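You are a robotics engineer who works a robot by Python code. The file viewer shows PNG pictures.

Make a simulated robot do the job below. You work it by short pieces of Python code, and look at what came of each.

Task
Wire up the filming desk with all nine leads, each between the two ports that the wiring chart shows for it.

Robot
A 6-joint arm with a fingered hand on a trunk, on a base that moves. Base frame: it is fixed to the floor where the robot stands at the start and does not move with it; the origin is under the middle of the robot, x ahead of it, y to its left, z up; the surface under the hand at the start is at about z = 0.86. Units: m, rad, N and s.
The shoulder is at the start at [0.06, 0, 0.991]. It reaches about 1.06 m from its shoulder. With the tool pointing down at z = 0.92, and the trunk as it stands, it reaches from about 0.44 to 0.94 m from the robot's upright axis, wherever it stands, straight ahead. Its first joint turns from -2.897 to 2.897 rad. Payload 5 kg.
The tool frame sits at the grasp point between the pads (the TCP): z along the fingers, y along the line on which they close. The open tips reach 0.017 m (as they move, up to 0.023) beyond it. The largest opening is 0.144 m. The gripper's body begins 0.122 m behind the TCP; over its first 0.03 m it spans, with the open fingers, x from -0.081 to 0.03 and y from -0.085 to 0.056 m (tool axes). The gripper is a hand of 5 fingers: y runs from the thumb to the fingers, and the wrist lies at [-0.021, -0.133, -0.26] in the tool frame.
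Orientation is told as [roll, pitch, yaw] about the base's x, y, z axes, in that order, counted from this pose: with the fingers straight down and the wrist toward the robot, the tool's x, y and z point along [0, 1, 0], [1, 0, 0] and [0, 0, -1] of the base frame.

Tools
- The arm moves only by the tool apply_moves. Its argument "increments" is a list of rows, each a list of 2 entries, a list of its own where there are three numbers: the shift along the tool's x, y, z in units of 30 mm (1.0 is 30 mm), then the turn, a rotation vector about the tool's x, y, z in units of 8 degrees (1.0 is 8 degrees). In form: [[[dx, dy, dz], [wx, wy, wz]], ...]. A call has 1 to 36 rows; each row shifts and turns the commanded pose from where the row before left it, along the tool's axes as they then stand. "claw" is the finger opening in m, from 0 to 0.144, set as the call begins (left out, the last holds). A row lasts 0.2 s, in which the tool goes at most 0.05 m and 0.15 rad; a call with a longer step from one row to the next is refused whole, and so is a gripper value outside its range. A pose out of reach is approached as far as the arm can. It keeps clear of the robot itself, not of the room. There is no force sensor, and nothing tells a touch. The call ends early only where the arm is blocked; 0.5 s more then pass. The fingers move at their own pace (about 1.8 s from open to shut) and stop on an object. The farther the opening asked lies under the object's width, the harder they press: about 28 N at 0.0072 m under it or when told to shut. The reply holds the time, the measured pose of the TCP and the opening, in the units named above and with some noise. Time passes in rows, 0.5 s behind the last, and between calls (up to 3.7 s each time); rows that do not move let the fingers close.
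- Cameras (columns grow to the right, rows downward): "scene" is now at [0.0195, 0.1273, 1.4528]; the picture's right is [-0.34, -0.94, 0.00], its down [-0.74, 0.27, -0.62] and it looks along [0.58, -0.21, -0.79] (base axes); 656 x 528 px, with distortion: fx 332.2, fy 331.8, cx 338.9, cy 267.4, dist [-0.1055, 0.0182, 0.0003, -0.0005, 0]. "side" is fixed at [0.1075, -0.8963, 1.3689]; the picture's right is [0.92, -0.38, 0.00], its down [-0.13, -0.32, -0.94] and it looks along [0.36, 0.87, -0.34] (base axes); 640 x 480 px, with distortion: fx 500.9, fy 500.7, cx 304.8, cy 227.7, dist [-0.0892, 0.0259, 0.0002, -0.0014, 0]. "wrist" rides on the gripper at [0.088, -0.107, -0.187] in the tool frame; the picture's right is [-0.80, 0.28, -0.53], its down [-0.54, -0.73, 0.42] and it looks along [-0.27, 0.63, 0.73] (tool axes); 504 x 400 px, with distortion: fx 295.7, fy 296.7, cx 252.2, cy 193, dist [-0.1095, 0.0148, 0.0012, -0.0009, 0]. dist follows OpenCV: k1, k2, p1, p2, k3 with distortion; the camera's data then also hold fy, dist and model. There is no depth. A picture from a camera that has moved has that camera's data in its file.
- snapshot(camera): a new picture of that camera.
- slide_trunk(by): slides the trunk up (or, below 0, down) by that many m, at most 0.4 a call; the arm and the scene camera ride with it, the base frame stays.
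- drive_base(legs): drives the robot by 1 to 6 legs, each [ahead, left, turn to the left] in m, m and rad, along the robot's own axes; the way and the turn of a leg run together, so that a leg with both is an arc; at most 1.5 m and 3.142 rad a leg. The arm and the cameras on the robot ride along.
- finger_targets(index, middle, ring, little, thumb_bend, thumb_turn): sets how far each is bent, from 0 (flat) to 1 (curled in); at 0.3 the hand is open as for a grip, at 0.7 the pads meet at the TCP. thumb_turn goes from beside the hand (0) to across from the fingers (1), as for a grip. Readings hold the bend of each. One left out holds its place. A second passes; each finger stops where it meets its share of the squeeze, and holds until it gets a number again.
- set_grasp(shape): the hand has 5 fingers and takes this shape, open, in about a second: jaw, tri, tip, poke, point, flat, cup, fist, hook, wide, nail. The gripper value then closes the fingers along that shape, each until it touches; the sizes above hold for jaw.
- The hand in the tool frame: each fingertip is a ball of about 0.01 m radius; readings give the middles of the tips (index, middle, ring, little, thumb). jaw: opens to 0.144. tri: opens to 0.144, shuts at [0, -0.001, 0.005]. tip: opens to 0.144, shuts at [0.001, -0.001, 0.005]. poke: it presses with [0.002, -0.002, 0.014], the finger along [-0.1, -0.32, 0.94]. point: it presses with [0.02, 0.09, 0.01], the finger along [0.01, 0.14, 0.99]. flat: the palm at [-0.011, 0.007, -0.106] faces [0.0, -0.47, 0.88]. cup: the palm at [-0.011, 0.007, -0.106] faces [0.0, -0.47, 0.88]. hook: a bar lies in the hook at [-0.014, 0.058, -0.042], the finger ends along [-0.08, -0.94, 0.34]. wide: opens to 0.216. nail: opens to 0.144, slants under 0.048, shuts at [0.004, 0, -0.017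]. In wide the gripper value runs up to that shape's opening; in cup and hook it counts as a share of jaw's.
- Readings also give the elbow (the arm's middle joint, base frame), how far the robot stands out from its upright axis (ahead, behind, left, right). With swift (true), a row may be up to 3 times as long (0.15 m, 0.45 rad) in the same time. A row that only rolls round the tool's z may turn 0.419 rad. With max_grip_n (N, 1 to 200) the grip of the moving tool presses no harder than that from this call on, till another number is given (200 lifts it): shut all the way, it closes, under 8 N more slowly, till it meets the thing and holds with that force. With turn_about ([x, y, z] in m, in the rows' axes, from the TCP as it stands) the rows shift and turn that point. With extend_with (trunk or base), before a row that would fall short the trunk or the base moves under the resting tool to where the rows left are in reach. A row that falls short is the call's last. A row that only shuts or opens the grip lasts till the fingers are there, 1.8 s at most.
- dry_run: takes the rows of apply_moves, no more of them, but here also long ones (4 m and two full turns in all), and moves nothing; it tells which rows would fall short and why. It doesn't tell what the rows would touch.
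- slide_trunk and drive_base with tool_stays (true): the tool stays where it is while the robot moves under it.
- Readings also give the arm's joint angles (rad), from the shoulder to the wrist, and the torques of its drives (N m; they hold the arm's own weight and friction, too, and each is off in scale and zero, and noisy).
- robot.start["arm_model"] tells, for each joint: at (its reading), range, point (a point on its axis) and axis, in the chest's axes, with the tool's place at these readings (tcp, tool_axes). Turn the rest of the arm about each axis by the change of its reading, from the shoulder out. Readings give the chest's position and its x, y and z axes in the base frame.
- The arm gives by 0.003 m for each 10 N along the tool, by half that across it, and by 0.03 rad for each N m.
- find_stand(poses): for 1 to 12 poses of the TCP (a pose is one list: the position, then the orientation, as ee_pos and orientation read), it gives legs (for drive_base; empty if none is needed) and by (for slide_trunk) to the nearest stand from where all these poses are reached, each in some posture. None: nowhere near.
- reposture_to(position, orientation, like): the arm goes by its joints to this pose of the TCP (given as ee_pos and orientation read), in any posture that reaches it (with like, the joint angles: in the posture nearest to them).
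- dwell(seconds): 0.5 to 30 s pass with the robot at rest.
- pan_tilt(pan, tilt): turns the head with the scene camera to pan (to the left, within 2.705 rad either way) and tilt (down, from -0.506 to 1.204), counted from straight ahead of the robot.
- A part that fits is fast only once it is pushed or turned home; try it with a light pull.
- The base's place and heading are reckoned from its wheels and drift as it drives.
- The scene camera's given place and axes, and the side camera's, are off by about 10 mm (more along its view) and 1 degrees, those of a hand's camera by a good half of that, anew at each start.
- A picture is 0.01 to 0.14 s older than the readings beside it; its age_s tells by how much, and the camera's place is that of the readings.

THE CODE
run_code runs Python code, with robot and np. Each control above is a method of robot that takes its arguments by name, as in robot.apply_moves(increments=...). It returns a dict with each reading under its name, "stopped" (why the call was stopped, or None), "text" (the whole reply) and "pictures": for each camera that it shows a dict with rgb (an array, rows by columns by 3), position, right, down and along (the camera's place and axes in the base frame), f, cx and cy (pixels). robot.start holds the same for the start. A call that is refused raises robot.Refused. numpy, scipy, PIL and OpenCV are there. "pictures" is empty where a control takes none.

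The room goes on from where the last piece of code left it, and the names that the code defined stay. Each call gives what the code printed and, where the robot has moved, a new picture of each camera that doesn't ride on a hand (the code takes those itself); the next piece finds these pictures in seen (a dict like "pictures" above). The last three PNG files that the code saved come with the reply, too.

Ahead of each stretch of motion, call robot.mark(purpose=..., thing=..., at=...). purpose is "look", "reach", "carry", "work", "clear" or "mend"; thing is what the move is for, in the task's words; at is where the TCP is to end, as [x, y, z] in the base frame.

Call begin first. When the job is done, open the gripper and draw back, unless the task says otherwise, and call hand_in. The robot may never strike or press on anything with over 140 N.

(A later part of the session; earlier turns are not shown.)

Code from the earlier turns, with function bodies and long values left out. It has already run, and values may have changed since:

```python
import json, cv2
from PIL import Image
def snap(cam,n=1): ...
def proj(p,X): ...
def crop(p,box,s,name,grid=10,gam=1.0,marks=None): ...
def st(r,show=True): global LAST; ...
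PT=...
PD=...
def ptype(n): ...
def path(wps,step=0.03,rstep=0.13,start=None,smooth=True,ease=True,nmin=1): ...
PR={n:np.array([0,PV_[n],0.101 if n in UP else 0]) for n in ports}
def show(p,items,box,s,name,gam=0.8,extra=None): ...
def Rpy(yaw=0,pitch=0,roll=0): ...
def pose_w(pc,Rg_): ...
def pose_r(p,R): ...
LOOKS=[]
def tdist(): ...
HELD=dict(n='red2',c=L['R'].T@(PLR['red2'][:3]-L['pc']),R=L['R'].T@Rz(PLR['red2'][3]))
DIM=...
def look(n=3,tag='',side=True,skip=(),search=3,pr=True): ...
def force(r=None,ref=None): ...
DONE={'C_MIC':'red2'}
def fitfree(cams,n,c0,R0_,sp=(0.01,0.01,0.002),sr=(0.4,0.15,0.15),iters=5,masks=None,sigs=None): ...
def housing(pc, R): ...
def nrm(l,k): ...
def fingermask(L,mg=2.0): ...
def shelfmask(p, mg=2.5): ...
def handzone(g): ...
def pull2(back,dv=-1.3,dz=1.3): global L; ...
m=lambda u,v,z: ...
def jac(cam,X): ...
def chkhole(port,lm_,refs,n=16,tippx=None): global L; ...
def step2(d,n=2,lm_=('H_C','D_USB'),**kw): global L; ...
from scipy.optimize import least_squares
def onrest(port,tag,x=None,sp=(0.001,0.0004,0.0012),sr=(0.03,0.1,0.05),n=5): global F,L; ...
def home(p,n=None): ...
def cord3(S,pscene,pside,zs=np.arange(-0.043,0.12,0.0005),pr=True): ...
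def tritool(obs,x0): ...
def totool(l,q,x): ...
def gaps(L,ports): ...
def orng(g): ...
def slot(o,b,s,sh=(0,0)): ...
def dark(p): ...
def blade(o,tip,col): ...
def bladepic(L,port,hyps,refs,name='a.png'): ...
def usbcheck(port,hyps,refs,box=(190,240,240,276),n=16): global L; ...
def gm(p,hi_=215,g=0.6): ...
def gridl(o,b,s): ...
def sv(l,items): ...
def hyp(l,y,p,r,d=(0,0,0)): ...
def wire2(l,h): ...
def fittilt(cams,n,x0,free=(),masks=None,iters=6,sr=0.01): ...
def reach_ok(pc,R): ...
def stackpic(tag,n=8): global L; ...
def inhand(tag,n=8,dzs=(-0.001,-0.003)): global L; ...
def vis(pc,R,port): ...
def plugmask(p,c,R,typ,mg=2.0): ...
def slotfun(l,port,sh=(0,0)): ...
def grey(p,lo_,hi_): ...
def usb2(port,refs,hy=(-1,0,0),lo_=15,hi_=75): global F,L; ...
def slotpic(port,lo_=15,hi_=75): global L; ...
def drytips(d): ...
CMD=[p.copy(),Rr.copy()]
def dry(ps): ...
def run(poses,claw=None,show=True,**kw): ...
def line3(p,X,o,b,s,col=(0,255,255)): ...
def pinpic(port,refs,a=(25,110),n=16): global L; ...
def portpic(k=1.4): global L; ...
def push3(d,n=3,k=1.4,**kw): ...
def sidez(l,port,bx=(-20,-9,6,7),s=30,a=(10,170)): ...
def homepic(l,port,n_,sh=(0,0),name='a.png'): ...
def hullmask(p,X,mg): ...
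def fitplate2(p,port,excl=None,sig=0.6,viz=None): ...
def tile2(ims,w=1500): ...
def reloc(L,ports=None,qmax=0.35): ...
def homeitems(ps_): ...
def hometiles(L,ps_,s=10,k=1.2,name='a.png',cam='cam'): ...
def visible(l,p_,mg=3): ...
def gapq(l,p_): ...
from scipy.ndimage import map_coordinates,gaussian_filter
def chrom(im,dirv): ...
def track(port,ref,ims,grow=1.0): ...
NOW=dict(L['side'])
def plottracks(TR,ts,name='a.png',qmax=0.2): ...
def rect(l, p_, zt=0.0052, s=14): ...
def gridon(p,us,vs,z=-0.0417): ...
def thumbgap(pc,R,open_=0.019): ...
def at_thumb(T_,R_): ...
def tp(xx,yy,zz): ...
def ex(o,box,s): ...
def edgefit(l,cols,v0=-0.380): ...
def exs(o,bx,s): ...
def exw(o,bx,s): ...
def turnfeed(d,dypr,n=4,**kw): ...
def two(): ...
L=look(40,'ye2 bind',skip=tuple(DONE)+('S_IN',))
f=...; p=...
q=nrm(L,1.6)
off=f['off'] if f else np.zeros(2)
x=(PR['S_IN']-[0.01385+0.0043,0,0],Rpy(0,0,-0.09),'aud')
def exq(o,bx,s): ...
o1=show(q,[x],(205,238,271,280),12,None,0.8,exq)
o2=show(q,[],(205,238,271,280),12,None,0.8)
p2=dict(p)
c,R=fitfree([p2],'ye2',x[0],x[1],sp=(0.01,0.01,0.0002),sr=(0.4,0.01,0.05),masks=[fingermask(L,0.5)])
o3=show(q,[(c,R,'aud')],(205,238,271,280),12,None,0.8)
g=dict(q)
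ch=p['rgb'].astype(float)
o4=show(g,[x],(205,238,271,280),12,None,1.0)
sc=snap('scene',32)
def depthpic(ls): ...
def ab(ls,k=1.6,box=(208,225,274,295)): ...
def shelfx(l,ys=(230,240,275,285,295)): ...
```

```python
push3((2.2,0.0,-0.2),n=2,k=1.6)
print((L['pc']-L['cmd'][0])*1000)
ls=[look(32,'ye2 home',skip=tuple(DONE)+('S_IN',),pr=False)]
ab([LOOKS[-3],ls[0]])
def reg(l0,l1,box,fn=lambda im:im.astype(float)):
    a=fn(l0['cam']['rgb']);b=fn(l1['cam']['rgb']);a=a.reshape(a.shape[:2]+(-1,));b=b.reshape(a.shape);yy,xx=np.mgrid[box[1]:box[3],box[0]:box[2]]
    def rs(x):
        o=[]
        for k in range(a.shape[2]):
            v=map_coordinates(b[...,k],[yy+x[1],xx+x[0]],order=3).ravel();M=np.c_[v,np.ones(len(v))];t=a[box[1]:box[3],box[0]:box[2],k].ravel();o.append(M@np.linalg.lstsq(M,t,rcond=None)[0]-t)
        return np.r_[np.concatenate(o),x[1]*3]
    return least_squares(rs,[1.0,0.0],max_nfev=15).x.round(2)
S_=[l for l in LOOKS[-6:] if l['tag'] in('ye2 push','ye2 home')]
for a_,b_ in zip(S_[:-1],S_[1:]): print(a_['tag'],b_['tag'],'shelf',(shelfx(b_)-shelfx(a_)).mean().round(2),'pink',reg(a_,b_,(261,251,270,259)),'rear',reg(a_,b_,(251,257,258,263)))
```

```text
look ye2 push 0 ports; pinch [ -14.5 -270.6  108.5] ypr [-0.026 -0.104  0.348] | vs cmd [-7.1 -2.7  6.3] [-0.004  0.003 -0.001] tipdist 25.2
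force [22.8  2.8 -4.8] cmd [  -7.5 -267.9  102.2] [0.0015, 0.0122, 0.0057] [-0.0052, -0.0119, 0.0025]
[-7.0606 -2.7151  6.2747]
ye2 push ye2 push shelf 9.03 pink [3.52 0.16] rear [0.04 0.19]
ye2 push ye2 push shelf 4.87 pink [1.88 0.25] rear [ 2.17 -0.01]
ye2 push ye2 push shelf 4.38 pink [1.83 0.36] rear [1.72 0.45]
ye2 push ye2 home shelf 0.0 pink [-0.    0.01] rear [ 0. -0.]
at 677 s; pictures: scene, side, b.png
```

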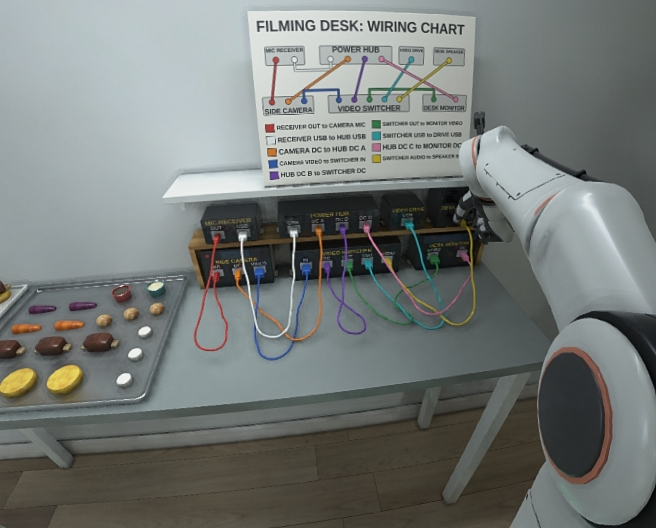

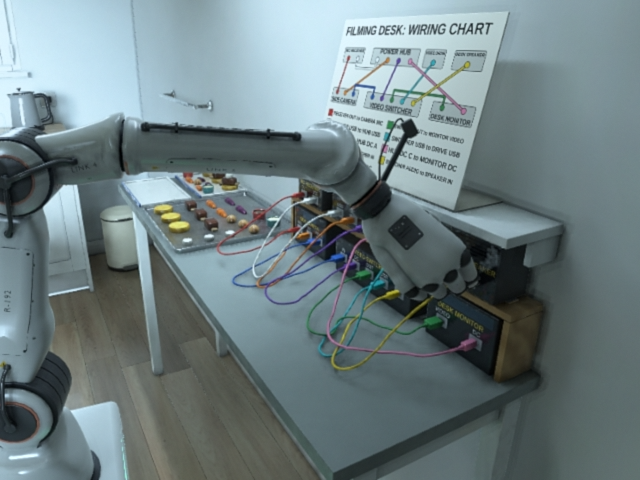

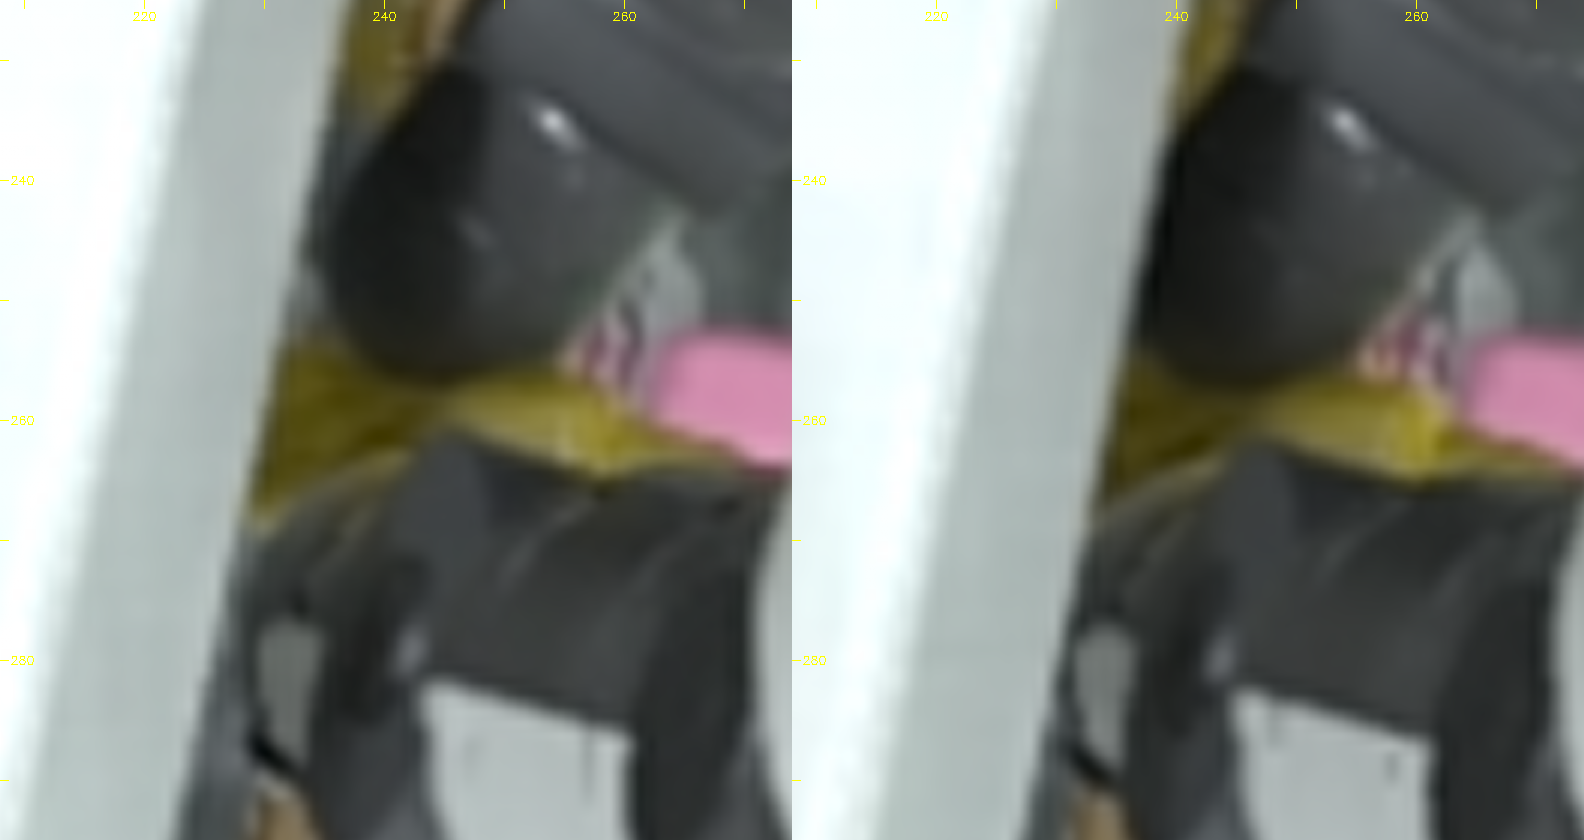

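```python
pull2(12.8,dv=-0.8,dz=1.5)
L=look(32,'ye2 pulled',skip=tuple(DONE)+('S_IN',))
depthpic([L])
```

```text
look ye2 pull 0 ports; pinch [ -18.1 -271.1  105.5] ypr [-0.021 -0.11   0.345] | vs cmd [ 2.1 -2.5  1.8] [ 0.001 -0.003 -0.004] tipdist 26.6
force [-2.9  3.8 -2.8] cmd [ -20.3 -268.7  103.7] [0.0015, 0.0122, 0.0057] [-0.0032, -0.0139, 0.0036]
look ye2 pulled 0 ports; pinch [ -18.1 -271.1  105.5] ypr [-0.021 -0.11   0.345] | vs cmd [ 2.1 -2.5  1.8] [ 0.001 -0.003 -0.004] tipdist 26.6
off [0. 0.]
at 678 s; pictures: scene, side, b.png
```

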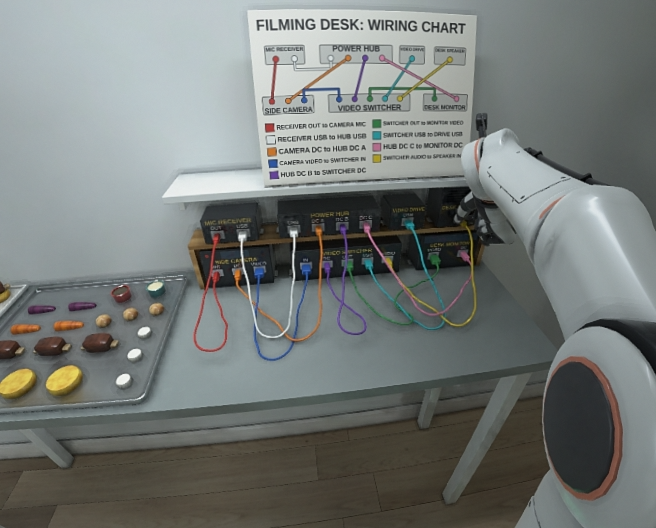

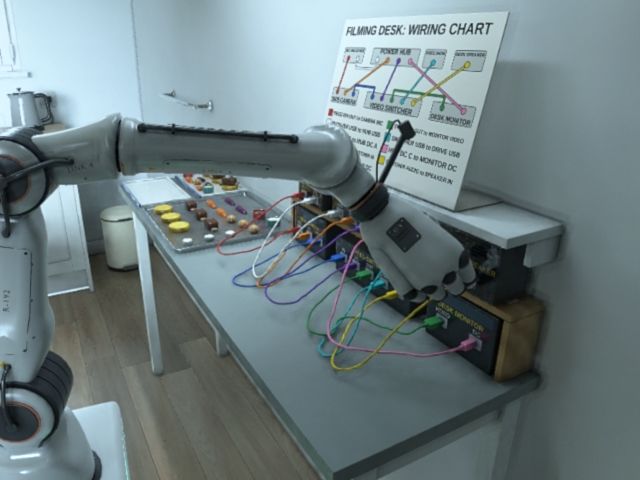

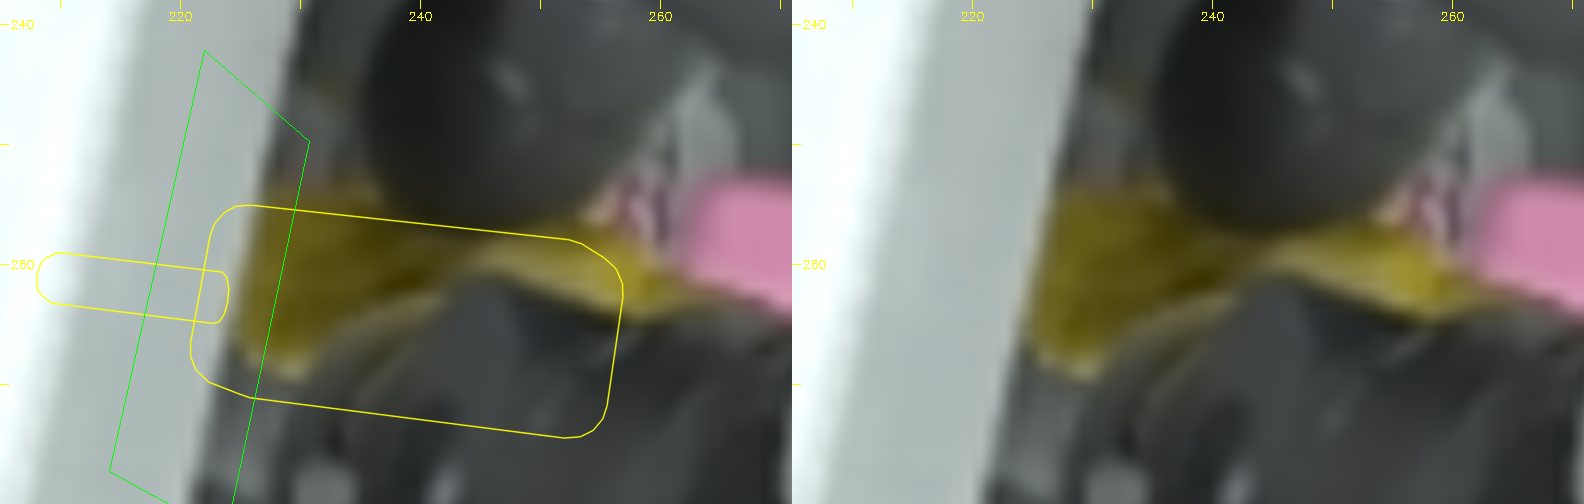

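```python
names=[(i,l['tag'],round(l['r']['t'],1)) for i,l in enumerate(LOOKS)][-12:];print(names)
ib=[i for i,l in enumerate(LOOKS) if l['tag']=='ye2 bind'][0]
sel=[LOOKS[ib],LOOKS[ib+1],LOOKS[-1]]
def enh(l,box=(214,238,268,284),s=10):
    p=dict(l['cam']);p['rgb']=np.clip((p['rgb'].astype(float)-25)*255/95,0,255);return crop(p,np.array(box,float),s,None,grid=2,gam=1.0)
def chm(l,box=(214,238,268,284),s=10):
    g=dict(l['cam']);ch=g['rgb'].astype(float);g['rgb']=np.repeat(np.clip(((ch[...,0]+ch[...,1])/2-ch[...,2])/(ch.mean(2)+10)*250,0,255)[...,None],3,2);return crop(g,np.array(box,float),s,None,grid=2,gam=1.0)
Image.fromarray(np.vstack([np.hstack([enh(l) for l in sel]),np.hstack([chm(l) for l in sel])])).save('a.png')
for a_,b_ in[(sel[0],sel[1]),(sel[1],sel[2])]: print('shelf',(shelfx(b_)-shelfx(a_)).mean().round(2),'pink',reg(a_,b_,(261,251,270,259)),'rear',reg(a_,b_,(251,257,258,263)),'wood',reg(a_,b_,(238,205,250,222)))
```

```text
[(465, 'ye2 zoom', 670.2), (466, 'ye2 zoom', 671.4), (467, 'ye2 push', 672.7), (468, 'ye2 push', 673.7), (469, 'ye2 push', 674.7), (470, 'ye2 bind', 674.7), (471, 'ye2 push', 675.5), (472, 'ye2 push', 676.3), (473, 'ye2 push', 676.9), (474, 'ye2 home', 676.9), (475, 'ye2 pull', 678.0), (476, 'ye2 pulled', 678.0)]
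shelf 9.03 pink [3.53 0.17] rear [0.04 0.19] wood [ 0.33 -1.47]
shelf 0.15 pink [1.61 0.37] rear [1.19 0.26] wood [1.15 1.01]
at 678 s; pictures: a.png
```

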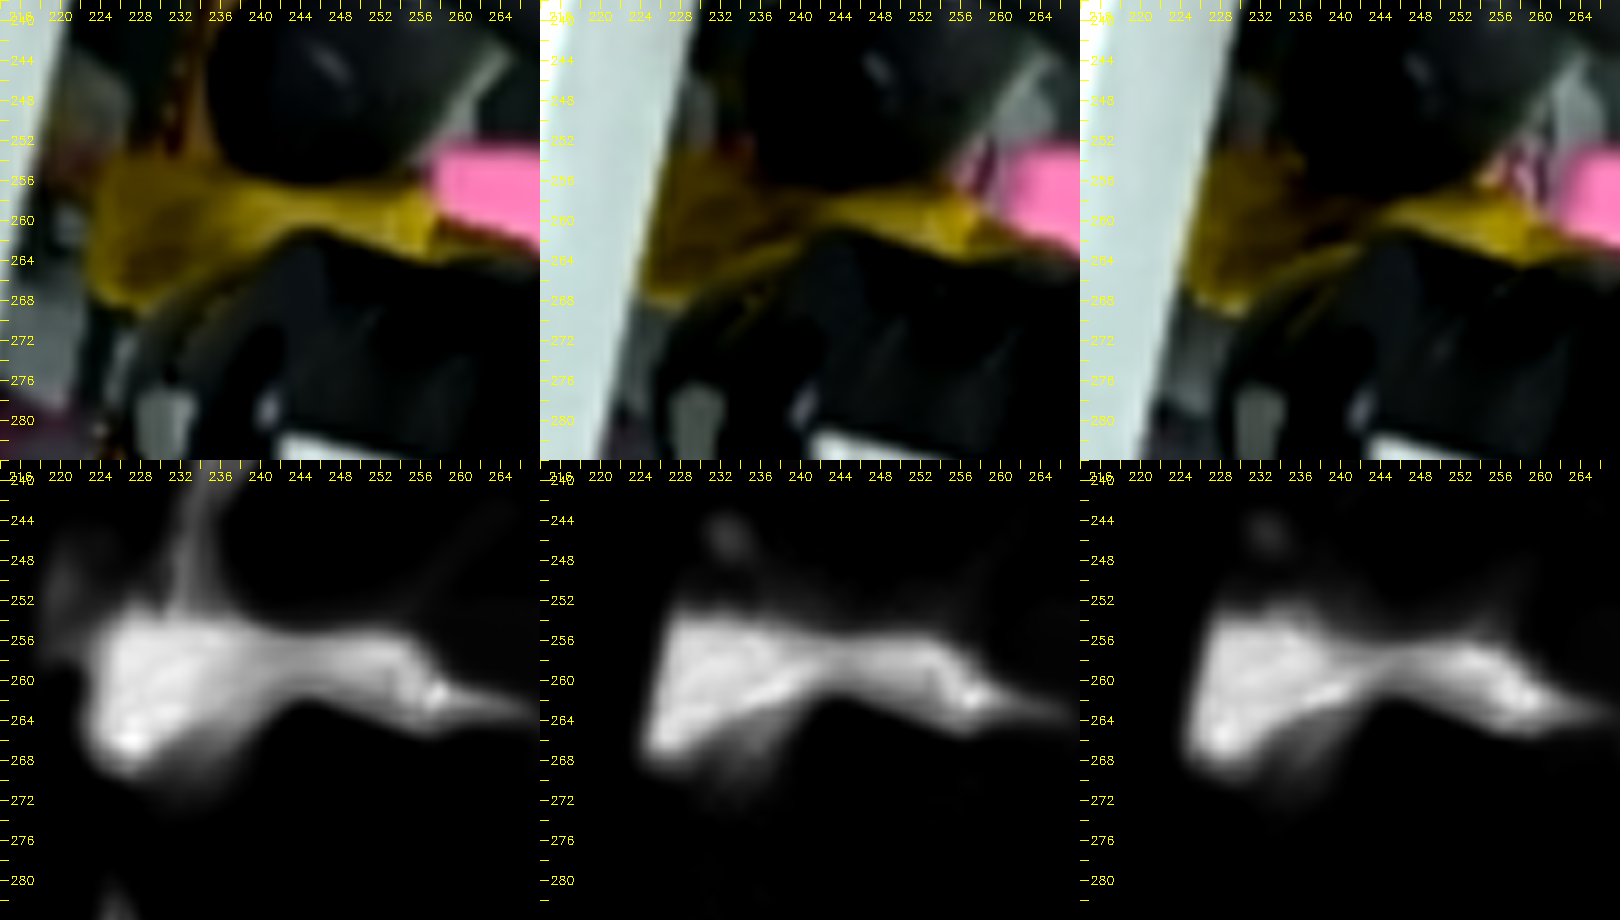

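```python
def rect2(l,p_,off,zt=0.0052,s=12,k=1.8):
    p=l['cam'];us=np.arange(-42,8,1/s);vs=np.arange(16,-16,-1/s);Ug,Vg=np.meshgrid(us,vs);X=PR[p_]+np.c_[Ug.ravel()/1000,Vg.ravel()/1000,np.full(Ug.size,zt)]
    q=(proj(p,X)+off).reshape(Ug.shape+(2,)).astype(np.float32);o=cv2.remap(p['rgb'].astype(np.float32),q[...,0],q[...,1],cv2.INTER_CUBIC)
    o=np.ascontiguousarray((255*np.clip(o/255*k,0,1)**0.85).astype(np.uint8))
    for u_ in(0,-27.7,-35.3): cv2.line(o,(int((u_+42)*s),0),(int((u_+42)*s),o.shape[0]),(0,255,0),1)
    d=PD[PT[p_]];Xp=PR[p_]+np.array([[0,a*d[0],-d[1]] for a in(-1,1)]);c=p['position']
    Y=c+(Xp-c)*((PR[p_][2]+zt-c[2])/(Xp[:,2]-c[2]))[:,None]-PR[p_];pts=np.c_[(Y[:,0]*1000+42)*s,(16-Y[:,1]*1000)*s].round().astype(int)
    for t_ in pts: cv2.drawMarker(o,tuple(int(a) for a in t_),(255,0,255),0,14,1)
    for f_ in(0.1,0.2,0.8,0.9): cv2.circle(o,tuple(int(a) for a in pts[0]*f_+pts[1]*(1-f_)),2,(255,0,255),-1)
    cv2.putText(o,'%s %s'%(p_,l['tag']),(4,16),0,0.5,(255,255,0),1);return o
def poff(l,p_):
    had=p_ in DONE
    if not had: DONE[p_]='ye2'
    try: p=l['cam'];sm=shelfmask(p);f=fitplate2(p,p_,excl=lambda g:sm(g)|handzone(g))
    finally:
        if not had: DONE.pop(p_)
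    return f['off'] if f else np.zeros(2)
lr=[l for l in LOOKS if l['tag']=='red1 pulled'][-1];ly=[l for l in LOOKS if l['tag']=='ye1 pull'][-1];ir=LOOKS.index(lr) if False else [i for i,l in enumerate(LOOKS) if l is lr][0]
print([l['tag'] for l in LOOKS[ir:ir+4]])
T_=[rect2(lr,'R_OUT',poff(lr,'R_OUT'),k=1.5),rect2(LOOKS[ir+1],'R_OUT',poff(LOOKS[ir+1],'R_OUT'),k=1.5),rect2(ly,'W_AUD',poff(ly,'W_AUD'),k=1.3),rect2(LOOKS[ib],'S_IN',np.array([0.9,-1.9])),rect2(LOOKS[ib+1],'S_IN',np.array([0.5,0.6])),rect2(L,'S_IN',np.array([1.4,-2.4]))]
Image.fromarray(np.vstack([np.hstack([T_[i],T_[i+3]]) for i in range(3)])).save('a.png')
```

```text
['red1 pulled', 'verify', 'survey', 'ye2 hover']
at 678 s; pictures: a.png
```

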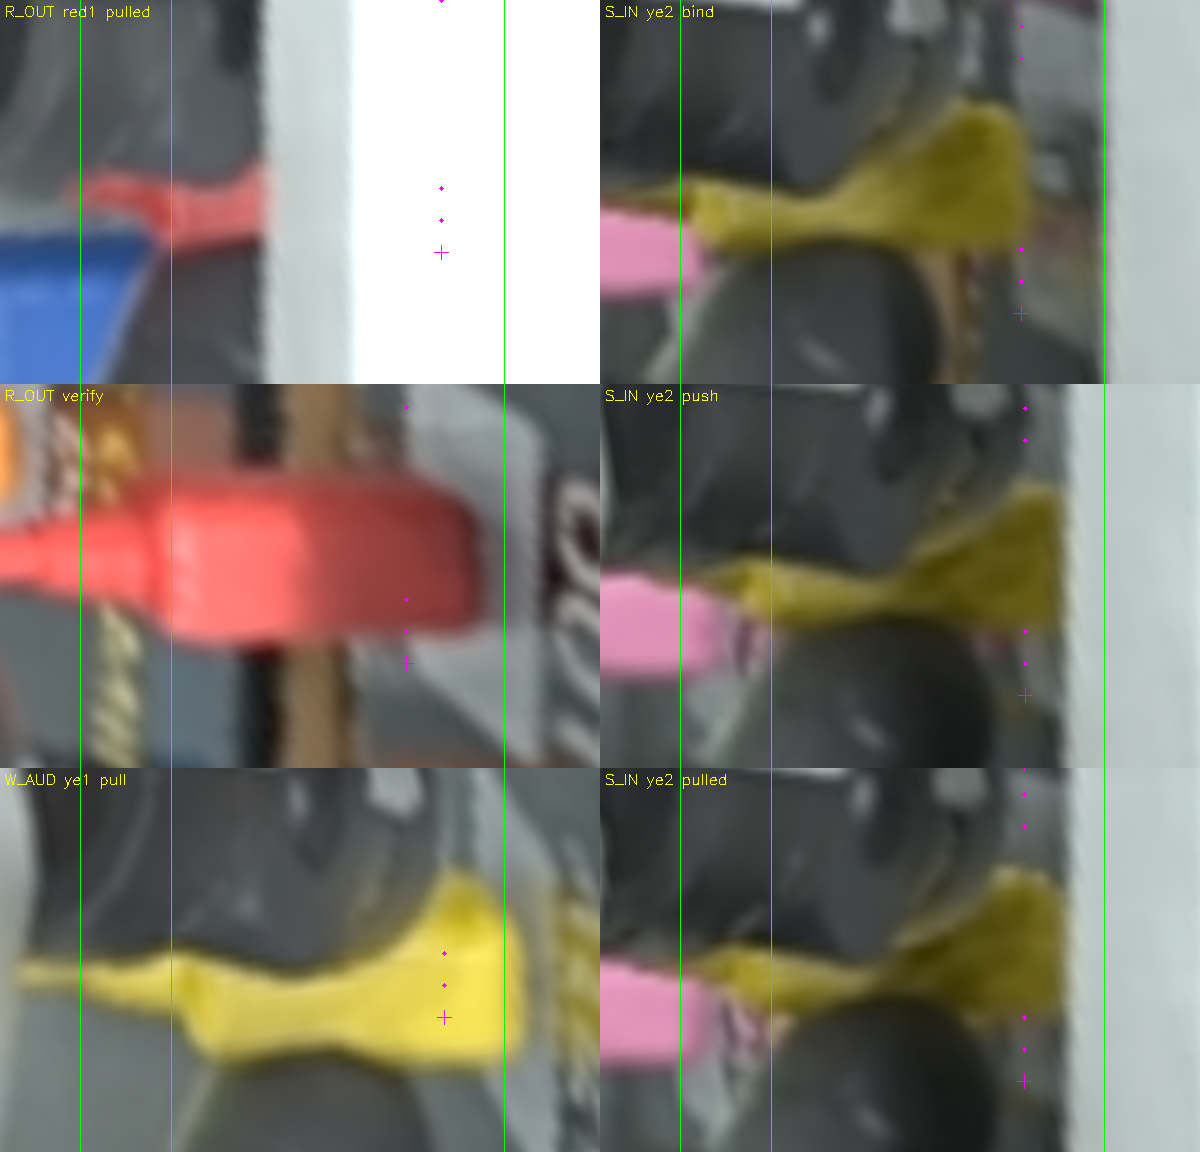

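```python
cp,cR=pose_r(*CMD)
run([pose_w(cp+np.array([0.0036,-0.0004,0.0004]),cR)],show=False)
L=look(32,'ye2 neutral',skip=tuple(DONE)+('S_IN',));print(force())
a_=LOOKS[-2];print('shelf',(shelfx(L)-shelfx(a_)).mean().round(2),'pink',reg(a_,L,(261,251,270,259)),'rear',reg(a_,L,(251,257,258,263)),'corner',reg(a_,L,(226,264,231,271)))
sel=[LOOKS[ib+1],LOOKS[-2],L]
Image.fromarray(np.vstack([np.hstack([enh(l) for l in sel]),np.hstack([chm(l) for l in sel])])).save('a.png')
```

```text
look ye2 neutral 0 ports; pinch [ -16.8 -269.2  107. ] ypr [-0.023 -0.11   0.348] | vs cmd [-0.1 -0.1  2.8] [-0.    -0.003 -0.001] tipdist 25.7
[ 2.5  3.  -3.1]
shelf 1.69 pink [0.36 0.33] rear [0.49 0.19] corner [1.32 0.21]
at 679 s; pictures: scene, side, a.png
```

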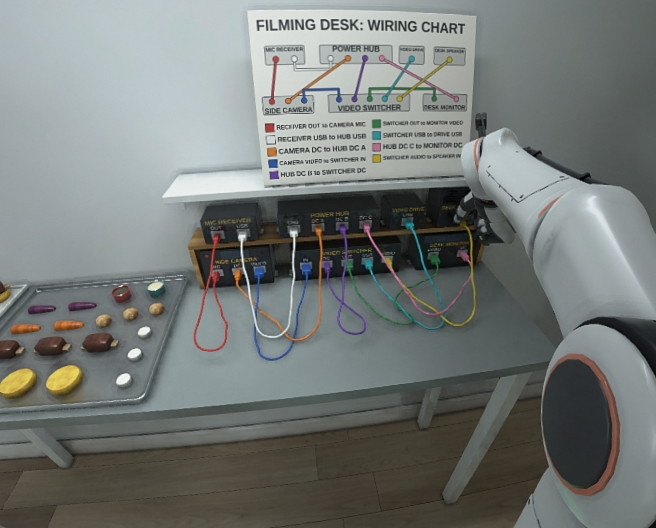

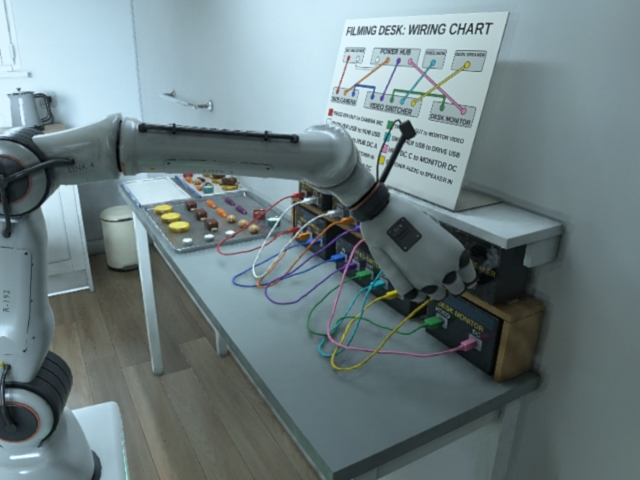

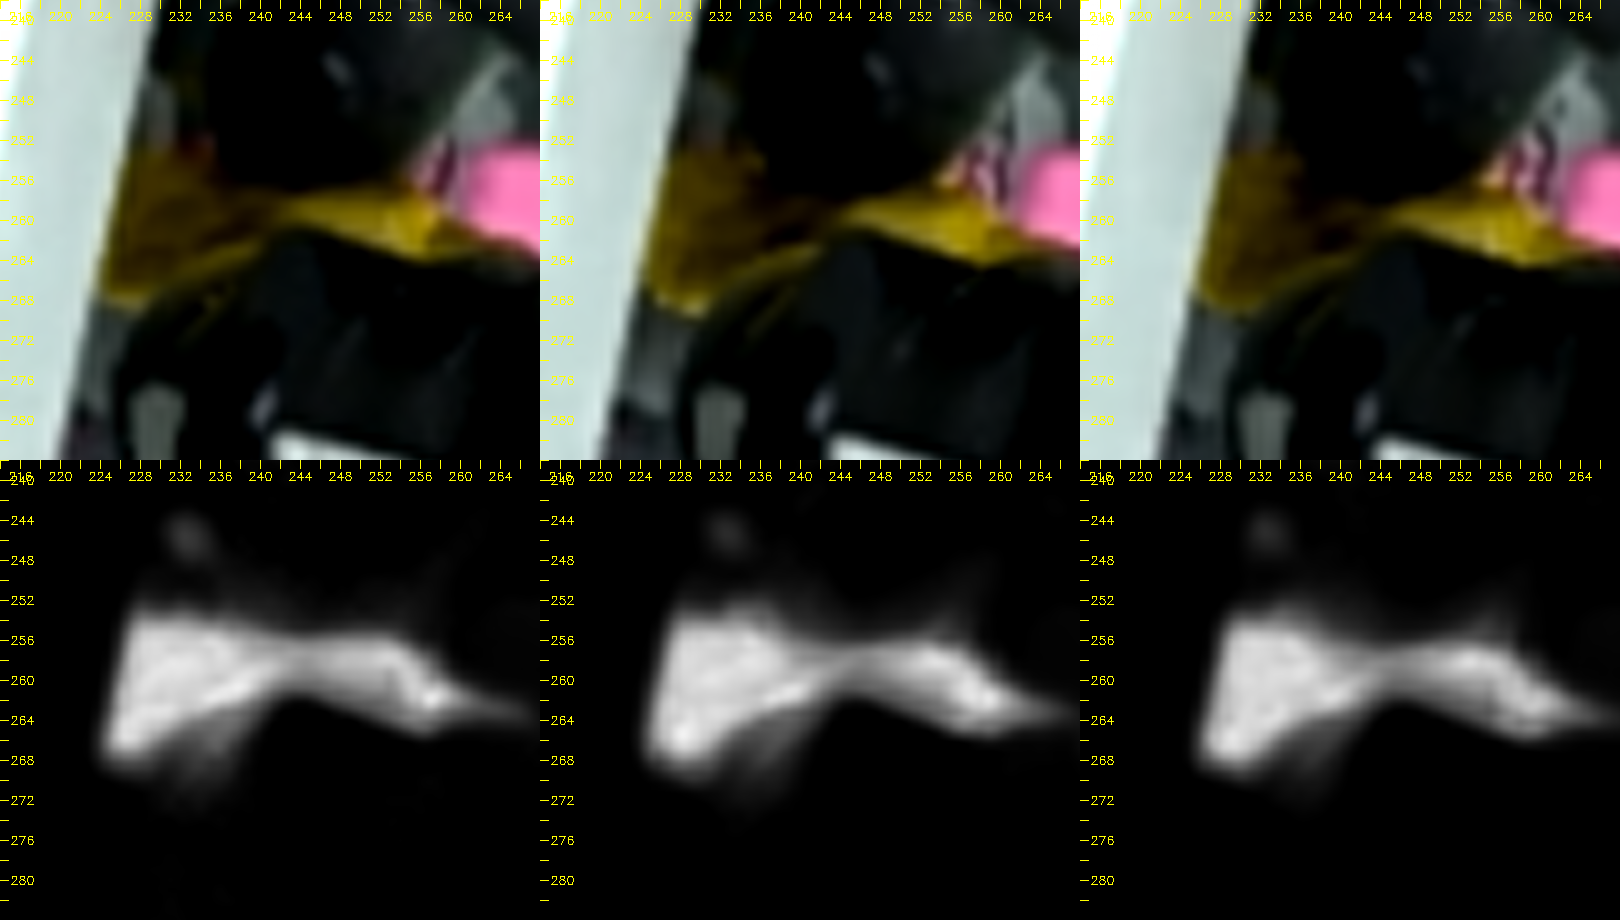

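```python
cp,cR=pose_r(*CMD);DONE['S_IN']='ye2';HELD.clear()
end=m(-55,-269,134)
robot.mark(purpose='clear',thing='let go of the yellow plug in SPEAKER IN',at=pose_w(end,cR)[0].tolist())
p0=cp+[0,0,0.0015]
run([pose_w(p0,cR)],claw=0.022,show=False,max_grip_n=20)
print(tdist()*1000,LAST['fingertips'][0],LAST['fingertips'][4])
ps=path([pose_w(p0+[-0.005,0.001,0.012],cR),pose_w(p0+[-0.018,0.001,0.023],cR),pose_w(end,cR)],step=0.012)
print(dry(ps),min(housing(*pose_r(*p)) for p in ps))
run(ps,show=False)
L=look(40,'verify S_IN',skip=tuple(DONE))
o=poff(L,'S_IN');print(o)
Image.fromarray(np.vstack([np.hstack([rect2(L,'S_IN',o,k=1.5),rect2(LOOKS[ir+1],'R_OUT',poff(LOOKS[ir+1],'R_OUT'),k=1.5)]),np.hstack([rect2(L,'M_DC',poff(L,'M_DC'),k=1.2),rect2(L,'M_VID',poff(L,'M_VID'),k=1.2)])])).save('a.png')
Image.fromarray(cv2.resize(L['cam']['rgb'].astype(np.uint8),None,fx=3,fy=3,interpolation=cv2.INTER_CUBIC)).save('b.png')
```

```text
30.959005151974768 [0.0004, 0.0154, 0.0058] [-0.0039, -0.0152, 0.0039]
every row is in reach 128.9
look verify S_IN 0 ports; pinch [ -52.2 -269.5  131.5] ypr [-0.021 -0.106  0.347] | vs cmd [ 2.8 -0.5 -2.5] [ 0.001  0.001 -0.002] tipdist 45.0
[ 1.6101 -0.2173]
at 681 s; pictures: scene, side, a.png, b.png
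```

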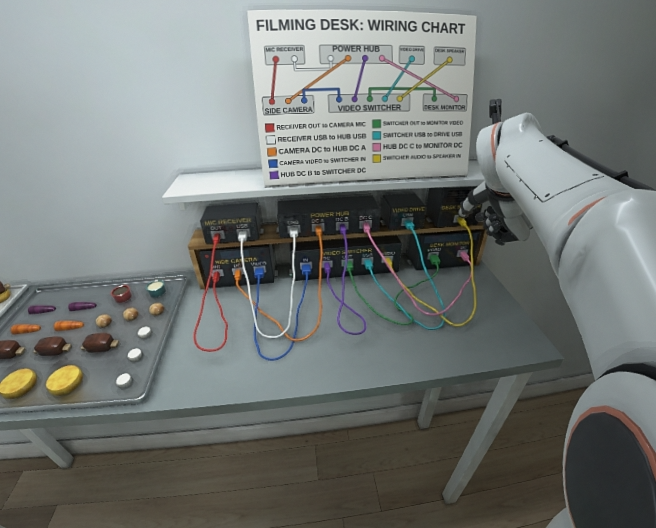

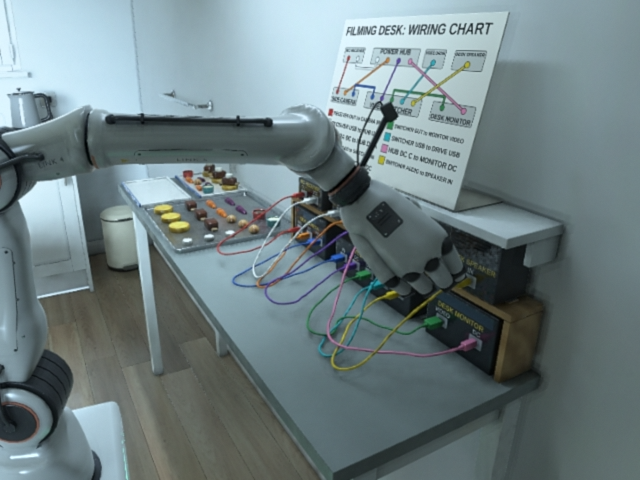

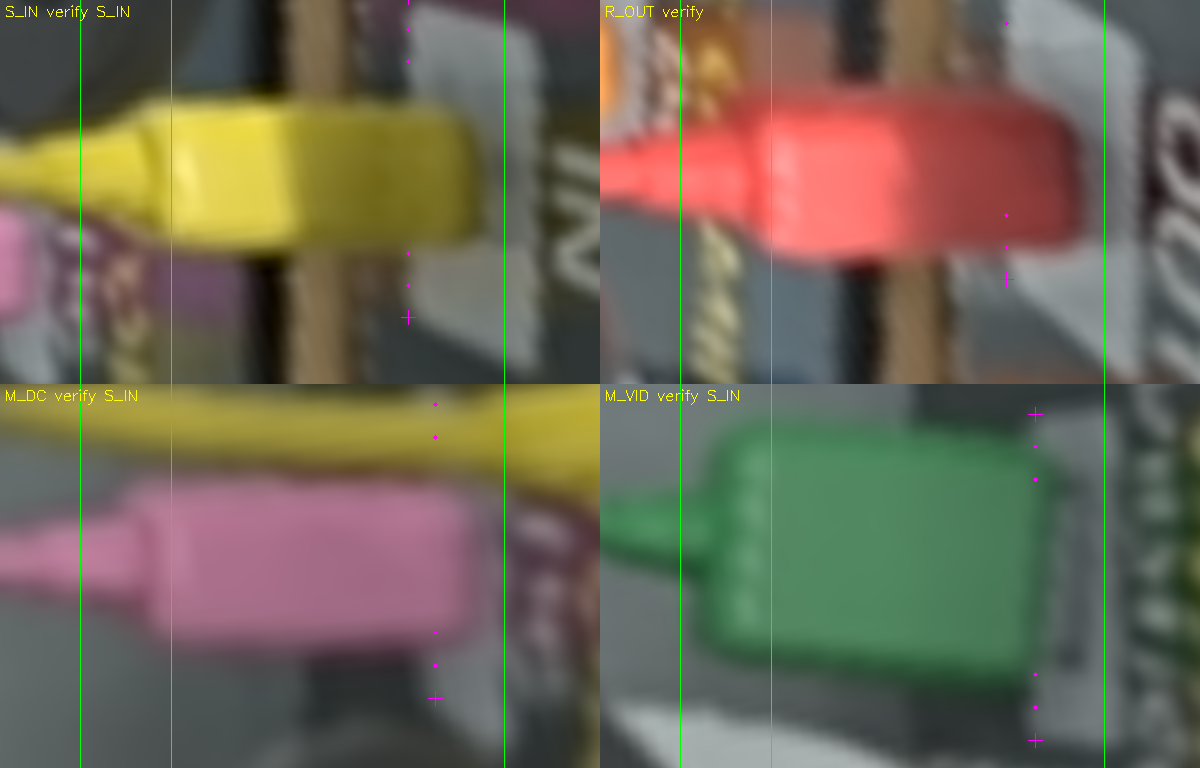

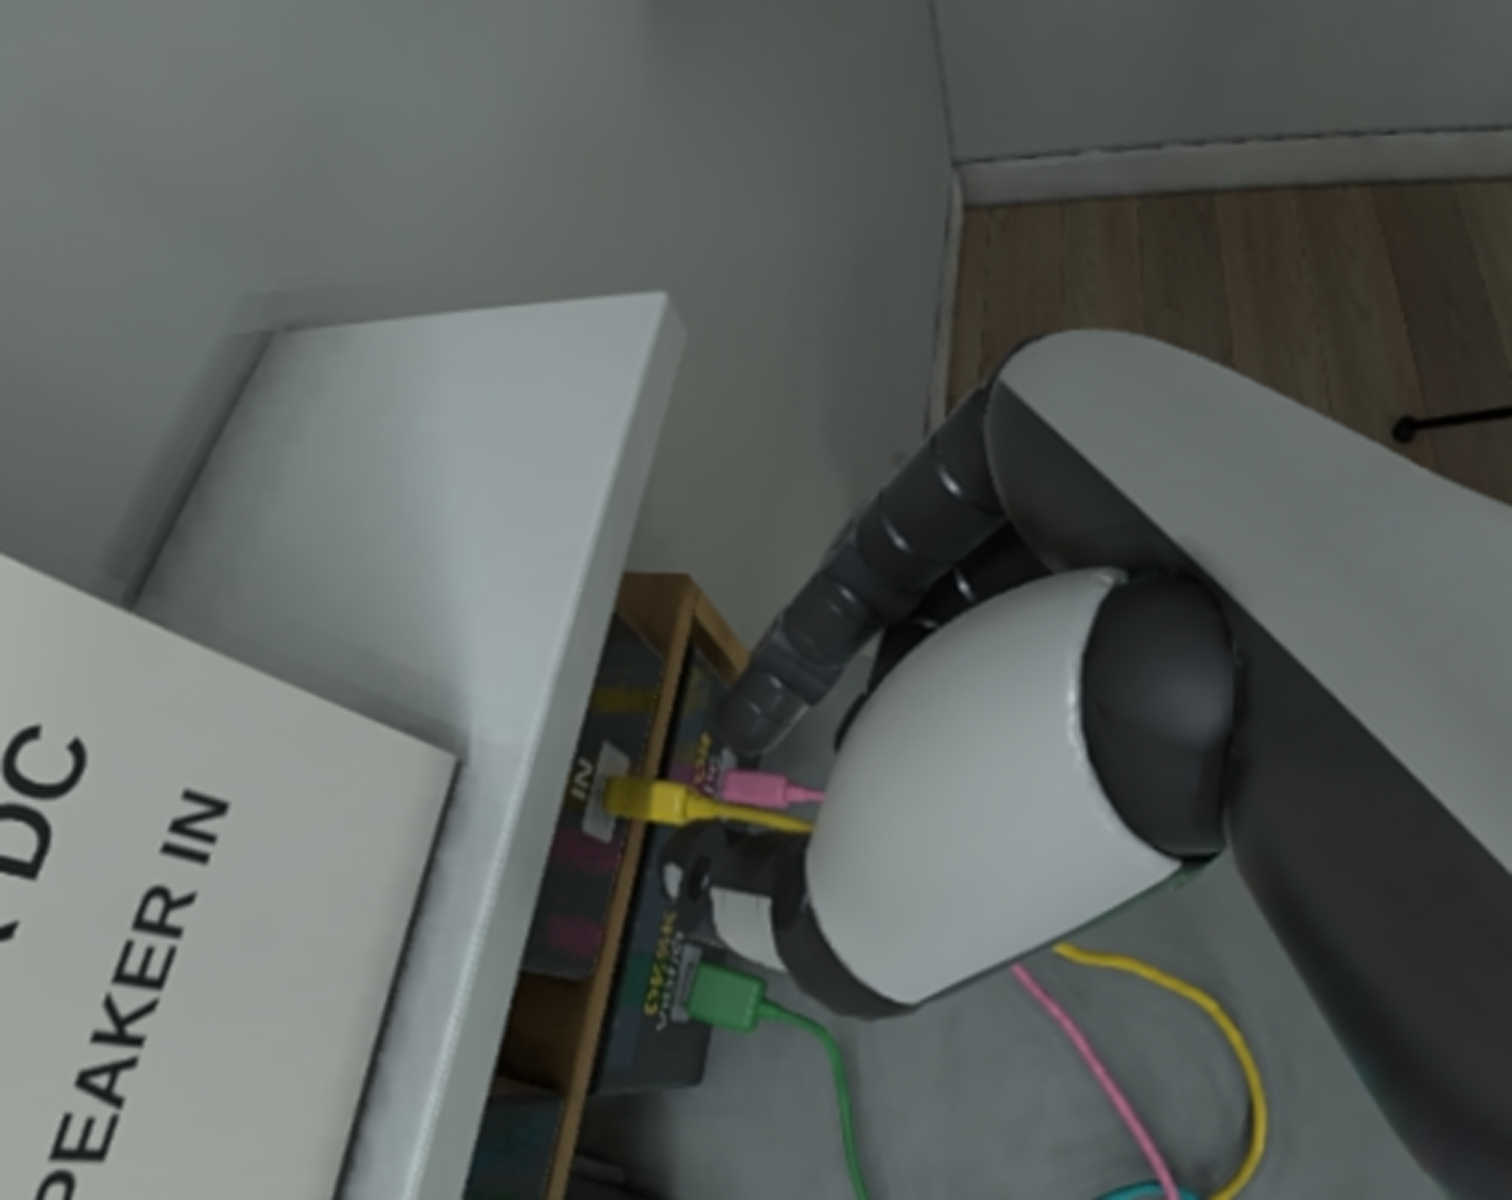

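```python
def seen_in(l,p_):
    p=l['cam'];q=proj(p,np.array([PR[p_],PR[p_]-[0.03,0,0]]))
    if not ((q[:,0]>15)&(q[:,0]<490)&(q[:,1]>15)&(q[:,1]<385)).all(): return False
    if (np.array([PR[p_]])-p['position'])@p['along']<=0: return False
    return not handzone(q[None]).any() and not shelfmask(p)(q[None]).any()
ls=[(i,l) for i,l in enumerate(LOOKS) if i>=133 and seen_in(l,'M_VID')]
print([(i,l['tag'],round(l['r']['t'])) for i,l in ls])
now=snap('side',32)
nw=NOW if isinstance(NOW,dict) else None
print(type(NOW))
ref=dict(L['side']);ref['rgb']=NOW['rgb'] if isinstance(NOW,dict) else NOW
for p_ in DONE:
    if p_!='S_IN':
        try: print(p_,track(p_,ref,[now['rgb']]).round(2))
        except Exception as ex_: print(p_,ex_)
```

```text
[(135, 'te1 hover', 196), (136, 'te1 slid', 199), (137, 'te1 open', 200), (138, 'te1 shut', 201), (139, 'survey', 201), (140, 'te1 over twin', 203), (141, 'te1 open', 206), (142, 'te1 shut', 207), (143, 'te1 lifted', 208), (144, 'te1 slid', 211), (160, 'te2 hover wide', 235), (161, 'resume', 235), (162, 'survey', 235), (163, 'te2 side', 237), (164, 'te2 swept', 239), (169, 'te1 over te2', 246), (170, 'survey', 246), (171, 'te1 on te2', 247), (172, 'te1 let go', 248), (173, 'survey', 248), (174, 'te1 let go', 248), (175, 'te1 tip wide', 251), (176, 'te1 tip open', 268), (177, 'te1 tip shut', 270), (178, 'te1 pre', 273), (179, 'te1 feed', 274), (180, 'te1 push', 277), (181, 'te1 push', 282), (182, 'te1 push', 286), (183, 'te1 pull', 287), (184, 'survey', 287), (185, 'te2 nail wide', 291), (186, 'te2 nail hover', 306), (187, 'te2 nail open', 307), (188, 'te2 nail shut', 309), (189, 'te2 over pi1', 312), (190, 'te2 on pi1', 313), (191, 'te2 let go', 315), (192, 'te2 nudged', 316), (193, 'te2 tip wide', 319), (194, 'te2 tip open', 322),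 (195, 'te2 tip shut', 324), (212, 'ye1 hover', 355), (213, 'survey', 355), (214, 'ye1 open', 356), (215, 'ye1 shut', 357), (216, 'ye1 over pi2', 359), (217, 'ye1 pressed', 360), (218, 'ye1 pressed', 361), (219, 'ye1 lifted', 363), (220, 'survey', 363), (221, 'ye1 pre', 368), (222, 'ye1 pre2', 368), (223, 'ye1 pre3', 368), (224, 'ye1 pre3', 368), (225, 'ye1 feed', 370), (226, 'ye1 feed', 370), (227, 'ye1 push', 371), (228, 'ye1 push', 372), (229, 'ye1 push', 373), (230, 'ye1 regrip open', 375), (231, 'ye1 push', 377), (232, 'ye1 push', 378), (233, 'ye1 push', 379), (234, 'ye1 push', 380), (235, 'ye1 pull', 381), (236, 'pi2 hover', 385), (237, 'pi2 open', 387), (238, 'pi2 shut', 388), (239, 'pi2 pre', 391), (240, 'pi2 pre', 391), (241, 'pi2 feed', 392), (242, 'pi2 push', 393), (243, 'pi2 push', 394), (244, 'pi2 push', 395), (245, 'pi2 push', 395), (246, 'pi2 pull', 396), (247, 'survey', 396), (248, 'pi1 hover', 399), (249, 'pi1 open', 401), (250, 'pi1 shut', 402), (260, 'pi1 drawn', 417), (263, 'pi1 half down', 423), (264, 'pi1 open', 424), (265, 'pi1 shut', 425), (266, 'pi1 over pu1', 429), (267, 'pi1 pressed', 430), (268, 'pi1 pressed', 431), (269, 'pi1 sunk', 432), (270, 'pi1 sunk', 433), (280, 'pu1 hover', 446), (281, 'survey', 446), (282, 'pu1 open', 448), (283, 'survey', 448), (284, 'pu1 shut', 449), (285, 'pu1 dragged', 451), (286, 'pu1 dragged', 451), (287, 'pu1 up', 454), (288, 'pu1 hover', 455), (289, 'pu1 open', 457), (290, 'pu1 shut', 457), (291, 'pu1 over or2', 460), (292, 'pu1 on or2', 461), (293, 'pu1 sunk', 462), (294, 'pu1 turned', 464), (295, 'pu1 sunk', 464), (296, 'pu1 pre', 468), (297, 'pu1 zoom', 468), (298, 'pu1 feed', 470), (299, 'pu1 zoom', 470), (300, 'pu1 zoom', 470), (301, 'pu1 feed', 471), (302, 'pu1 zoom', 471), (303, 'pu1 zoom', 472), (304,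 'pu1 push', 472), (305, 'pu1 push', 473), (306, 'pu1 push', 475), (308, 'pu1 pull', 477), (309, 'after H_B', 480), (310, 'survey', 480), (311, 'over W_DC', 483), (312, 'at W_DC', 484), (313, 'shut W_DC', 486), (314, 'pu2 push', 487), (315, 'pu2 pull', 488), (316, 'survey', 488), (317, 'or2 hover', 492), (318, 'or2 open', 493), (319, 'or2 shut', 494), (320, 'or2 over W_IN', 496), (321, 'or2 sunk W_IN', 498), (322, 'or2 sunk W_IN', 499), (323, 'or2 sunk W_IN', 500), (324, 'or2 on blue', 500), (328, 'or2 feed', 505), (329, 'or2 zoom', 505), (342, 'after H_A', 519), (343, 'at W_IN', 522), (344, 'bl2 push', 524), (345, 'bl2 push', 524), (346, 'bl2 pull', 525), (347, 'wh2 nail wide', 529), (348, 'wh hover', 529), (349, 'wh down', 530), (350, 'wh slide', 532), (351, 'wh slide', 534), (352, 'wh slide', 535), (353, 'wh slide', 538), (354, 'wh2 nail hover', 540), (357, 'wh2 over wh1', 544), (358, 'wh2 over wh1', 544), (361, 'wh2 risen', 549), (362, 'wh2 tip wide', 550), (363, 'wh2 lane', 553), (364, 'wh2 tip open', 554), (365, 'wh2 tip shut', 556), (366, 'wh2 pre', 560), (367, 'wh2 pre', 560), (368, 'wh2 pre', 560), (369, 'wh2 feed', 561), (370, 'wh2 zoom', 561), (371, 'wh2 push', 563), (372, 'wh2 feed', 564), (373, 'wh2 zoom', 564), (374, 'wh2 zoom2', 564), (375, 'wh2 feed', 565), (376, 'wh2 zoom', 565), (377, 'wh2 zoom2', 565), (395, 'wh1 over red1', 584), (396, 'wh1 on red1', 585), (397, 'wh1 sunk', 586), (398, 'wh1 sunk', 588), (399, 'wh1 swung', 588), (400, 'survey', 588), (401, 'wh1 moved', 590), (402, 'survey', 590), (409, 'wh1 over red1', 601), (410, 'wh1 above red1', 601), (411, 'wh1 sunk', 604), (412, 'wh1 sunk', 605), (413, 'wh1 pre', 610), (414, 'wh1 zoom', 610), (415, 'wh1 feed', 611), (416, 'wh1 zoom', 611), (417, 'wh1 push', 612), (418, 'wh1 zoom', 612), (419, 'wh1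 push', 613), (420, 'wh1 zoom', 613), (421, 'wh1 push', 614), (422, 'wh1 zoom', 614), (423, 'wh1 push', 614), (424, 'wh1 zoom', 614), (425, 'wh1 pull', 615), (426, 'wh1 pulled', 615), (427, 'survey', 615), (428, 'red1 hover', 619), (433, 'red1 over cord', 626), (434, 'survey', 626), (435, 'survey', 628), (436, 'red1 on cord', 629), (437, 'red1 sunk', 630), (438, 'red1 sunk', 633), (439, 'red1 sunk', 633), (440, 'red1 pre', 636), (441, 'red1 zoom', 636), (442, 'red1 zoom', 638), (443, 'red1 zoom', 639), (444, 'red1 push', 640), (445, 'red1 push', 641), (446, 'red1 push', 642), (447, 'red1 push', 642), (449, 'red1 pull', 645), (450, 'red1 pulled', 645), (451, 'verify', 647), (452, 'survey', 647), (463, 'ye2 pre', 669), (464, 'ye2 zoom', 669), (465, 'ye2 zoom', 670), (466, 'ye2 zoom', 671), (467, 'ye2 push', 673), (468, 'ye2 push', 674), (469, 'ye2 push', 675), (470, 'ye2 bind', 675), (471, 'ye2 push', 676), (472, 'ye2 push', 676), (473, 'ye2 push', 677), (474, 'ye2 home', 677), (475, 'ye2 pull', 678), (476, 'ye2 pulled', 678), (477, 'ye2 neutral', 678), (478, 'verify S_IN', 681)]
<class 'dict'>
C_MIC [[-0.09 -0.01  0.03]]
C_DC [[-0.43 -0.11  0.05]]
C_VID [[-0.39 -0.1   0.08]]
W_OUT [[ 0.32 -0.02  0.04]]
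M_VID [[-0.15  0.19  0.04]]
W_USB [[-4.12 -1.55  0.39]]
D_USB [[-5.97  2.29  0.98]]
W_AUD [[-3.28 -0.61  0.31]]
M_DC [[ 0.16 -0.08  0.06]]
H_C [[-10.69  10.49   0.83]]
H_B [[5.53 0.24 0.83]]
W_DC [[-0.16 -0.13  0.09]]
H_A [[-22.86  -1.03   0.59]]
W_IN [[-0.15 -0.04  0.02]]
H_USB [[ 0.42 -0.01  0.33]]
R_USB [[ 0.   -0.03  0.05]]
R_OUT [[-0.51 -0.05  0.05]]
at 681 s; pictures: none, as the robot has not moved
```

```python
def bestviews(p_,i0,n=12):
    ls=[(i,l) for i,l in enumerate(LOOKS) if i>=i0 and seen_in(l,p_)];sc_=[]
    for i,l in ls:
        d=l['cam']['position']-PR[p_];sc_.append(np.linalg.norm(d))
    idx=np.argsort(sc_);out=[];ts=[]
    for k in idx:
        t=ls[k][1]['r']['t']
        if all(abs(t-x)>8 for x in ts): out.append(ls[k]);ts.append(t)
        if len(out)>=n: break
    return sorted(out,key=lambda a:a[0])
B_=[(133,LOOKS[133])]+bestviews('M_VID',134,15)
T_=[]
for i,l in B_:
    try: T_.append(rect(l,'M_VID',zt=DIM[ptype('gr2')][2]/2,s=8))
    except Exception as ex_: print(i,ex_)
while len(T_)%4: T_.append(T_[0]*0)
Image.fromarray(np.vstack([np.hstack(T_[i:i+4]) for i in range(0,len(T_),4)])).save('a.png');print(DIM)
```

```text
{'aud': [0.0277, 0.0122, 0.0102, 0.0136, 0.0035, 0.0035, 0.0078, 0.0039, 0.0025], 'dc': [0.0277, 0.0137, 0.0105, 0.0086, 0.0055, 0.0055, 0.0076, 0.0038, 0.002], 'usb': [0.0278, 0.0171, 0.0087, 0.0088, 0.012, 0.0045, 0.007, 0.0036, 0.002], 'vid': [0.0275, 0.0217, 0.0104, 0.0084, 0.014, 0.004, 0.0072, 0.0039, 0.002]}
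at 681 s; pictures: a.png
```

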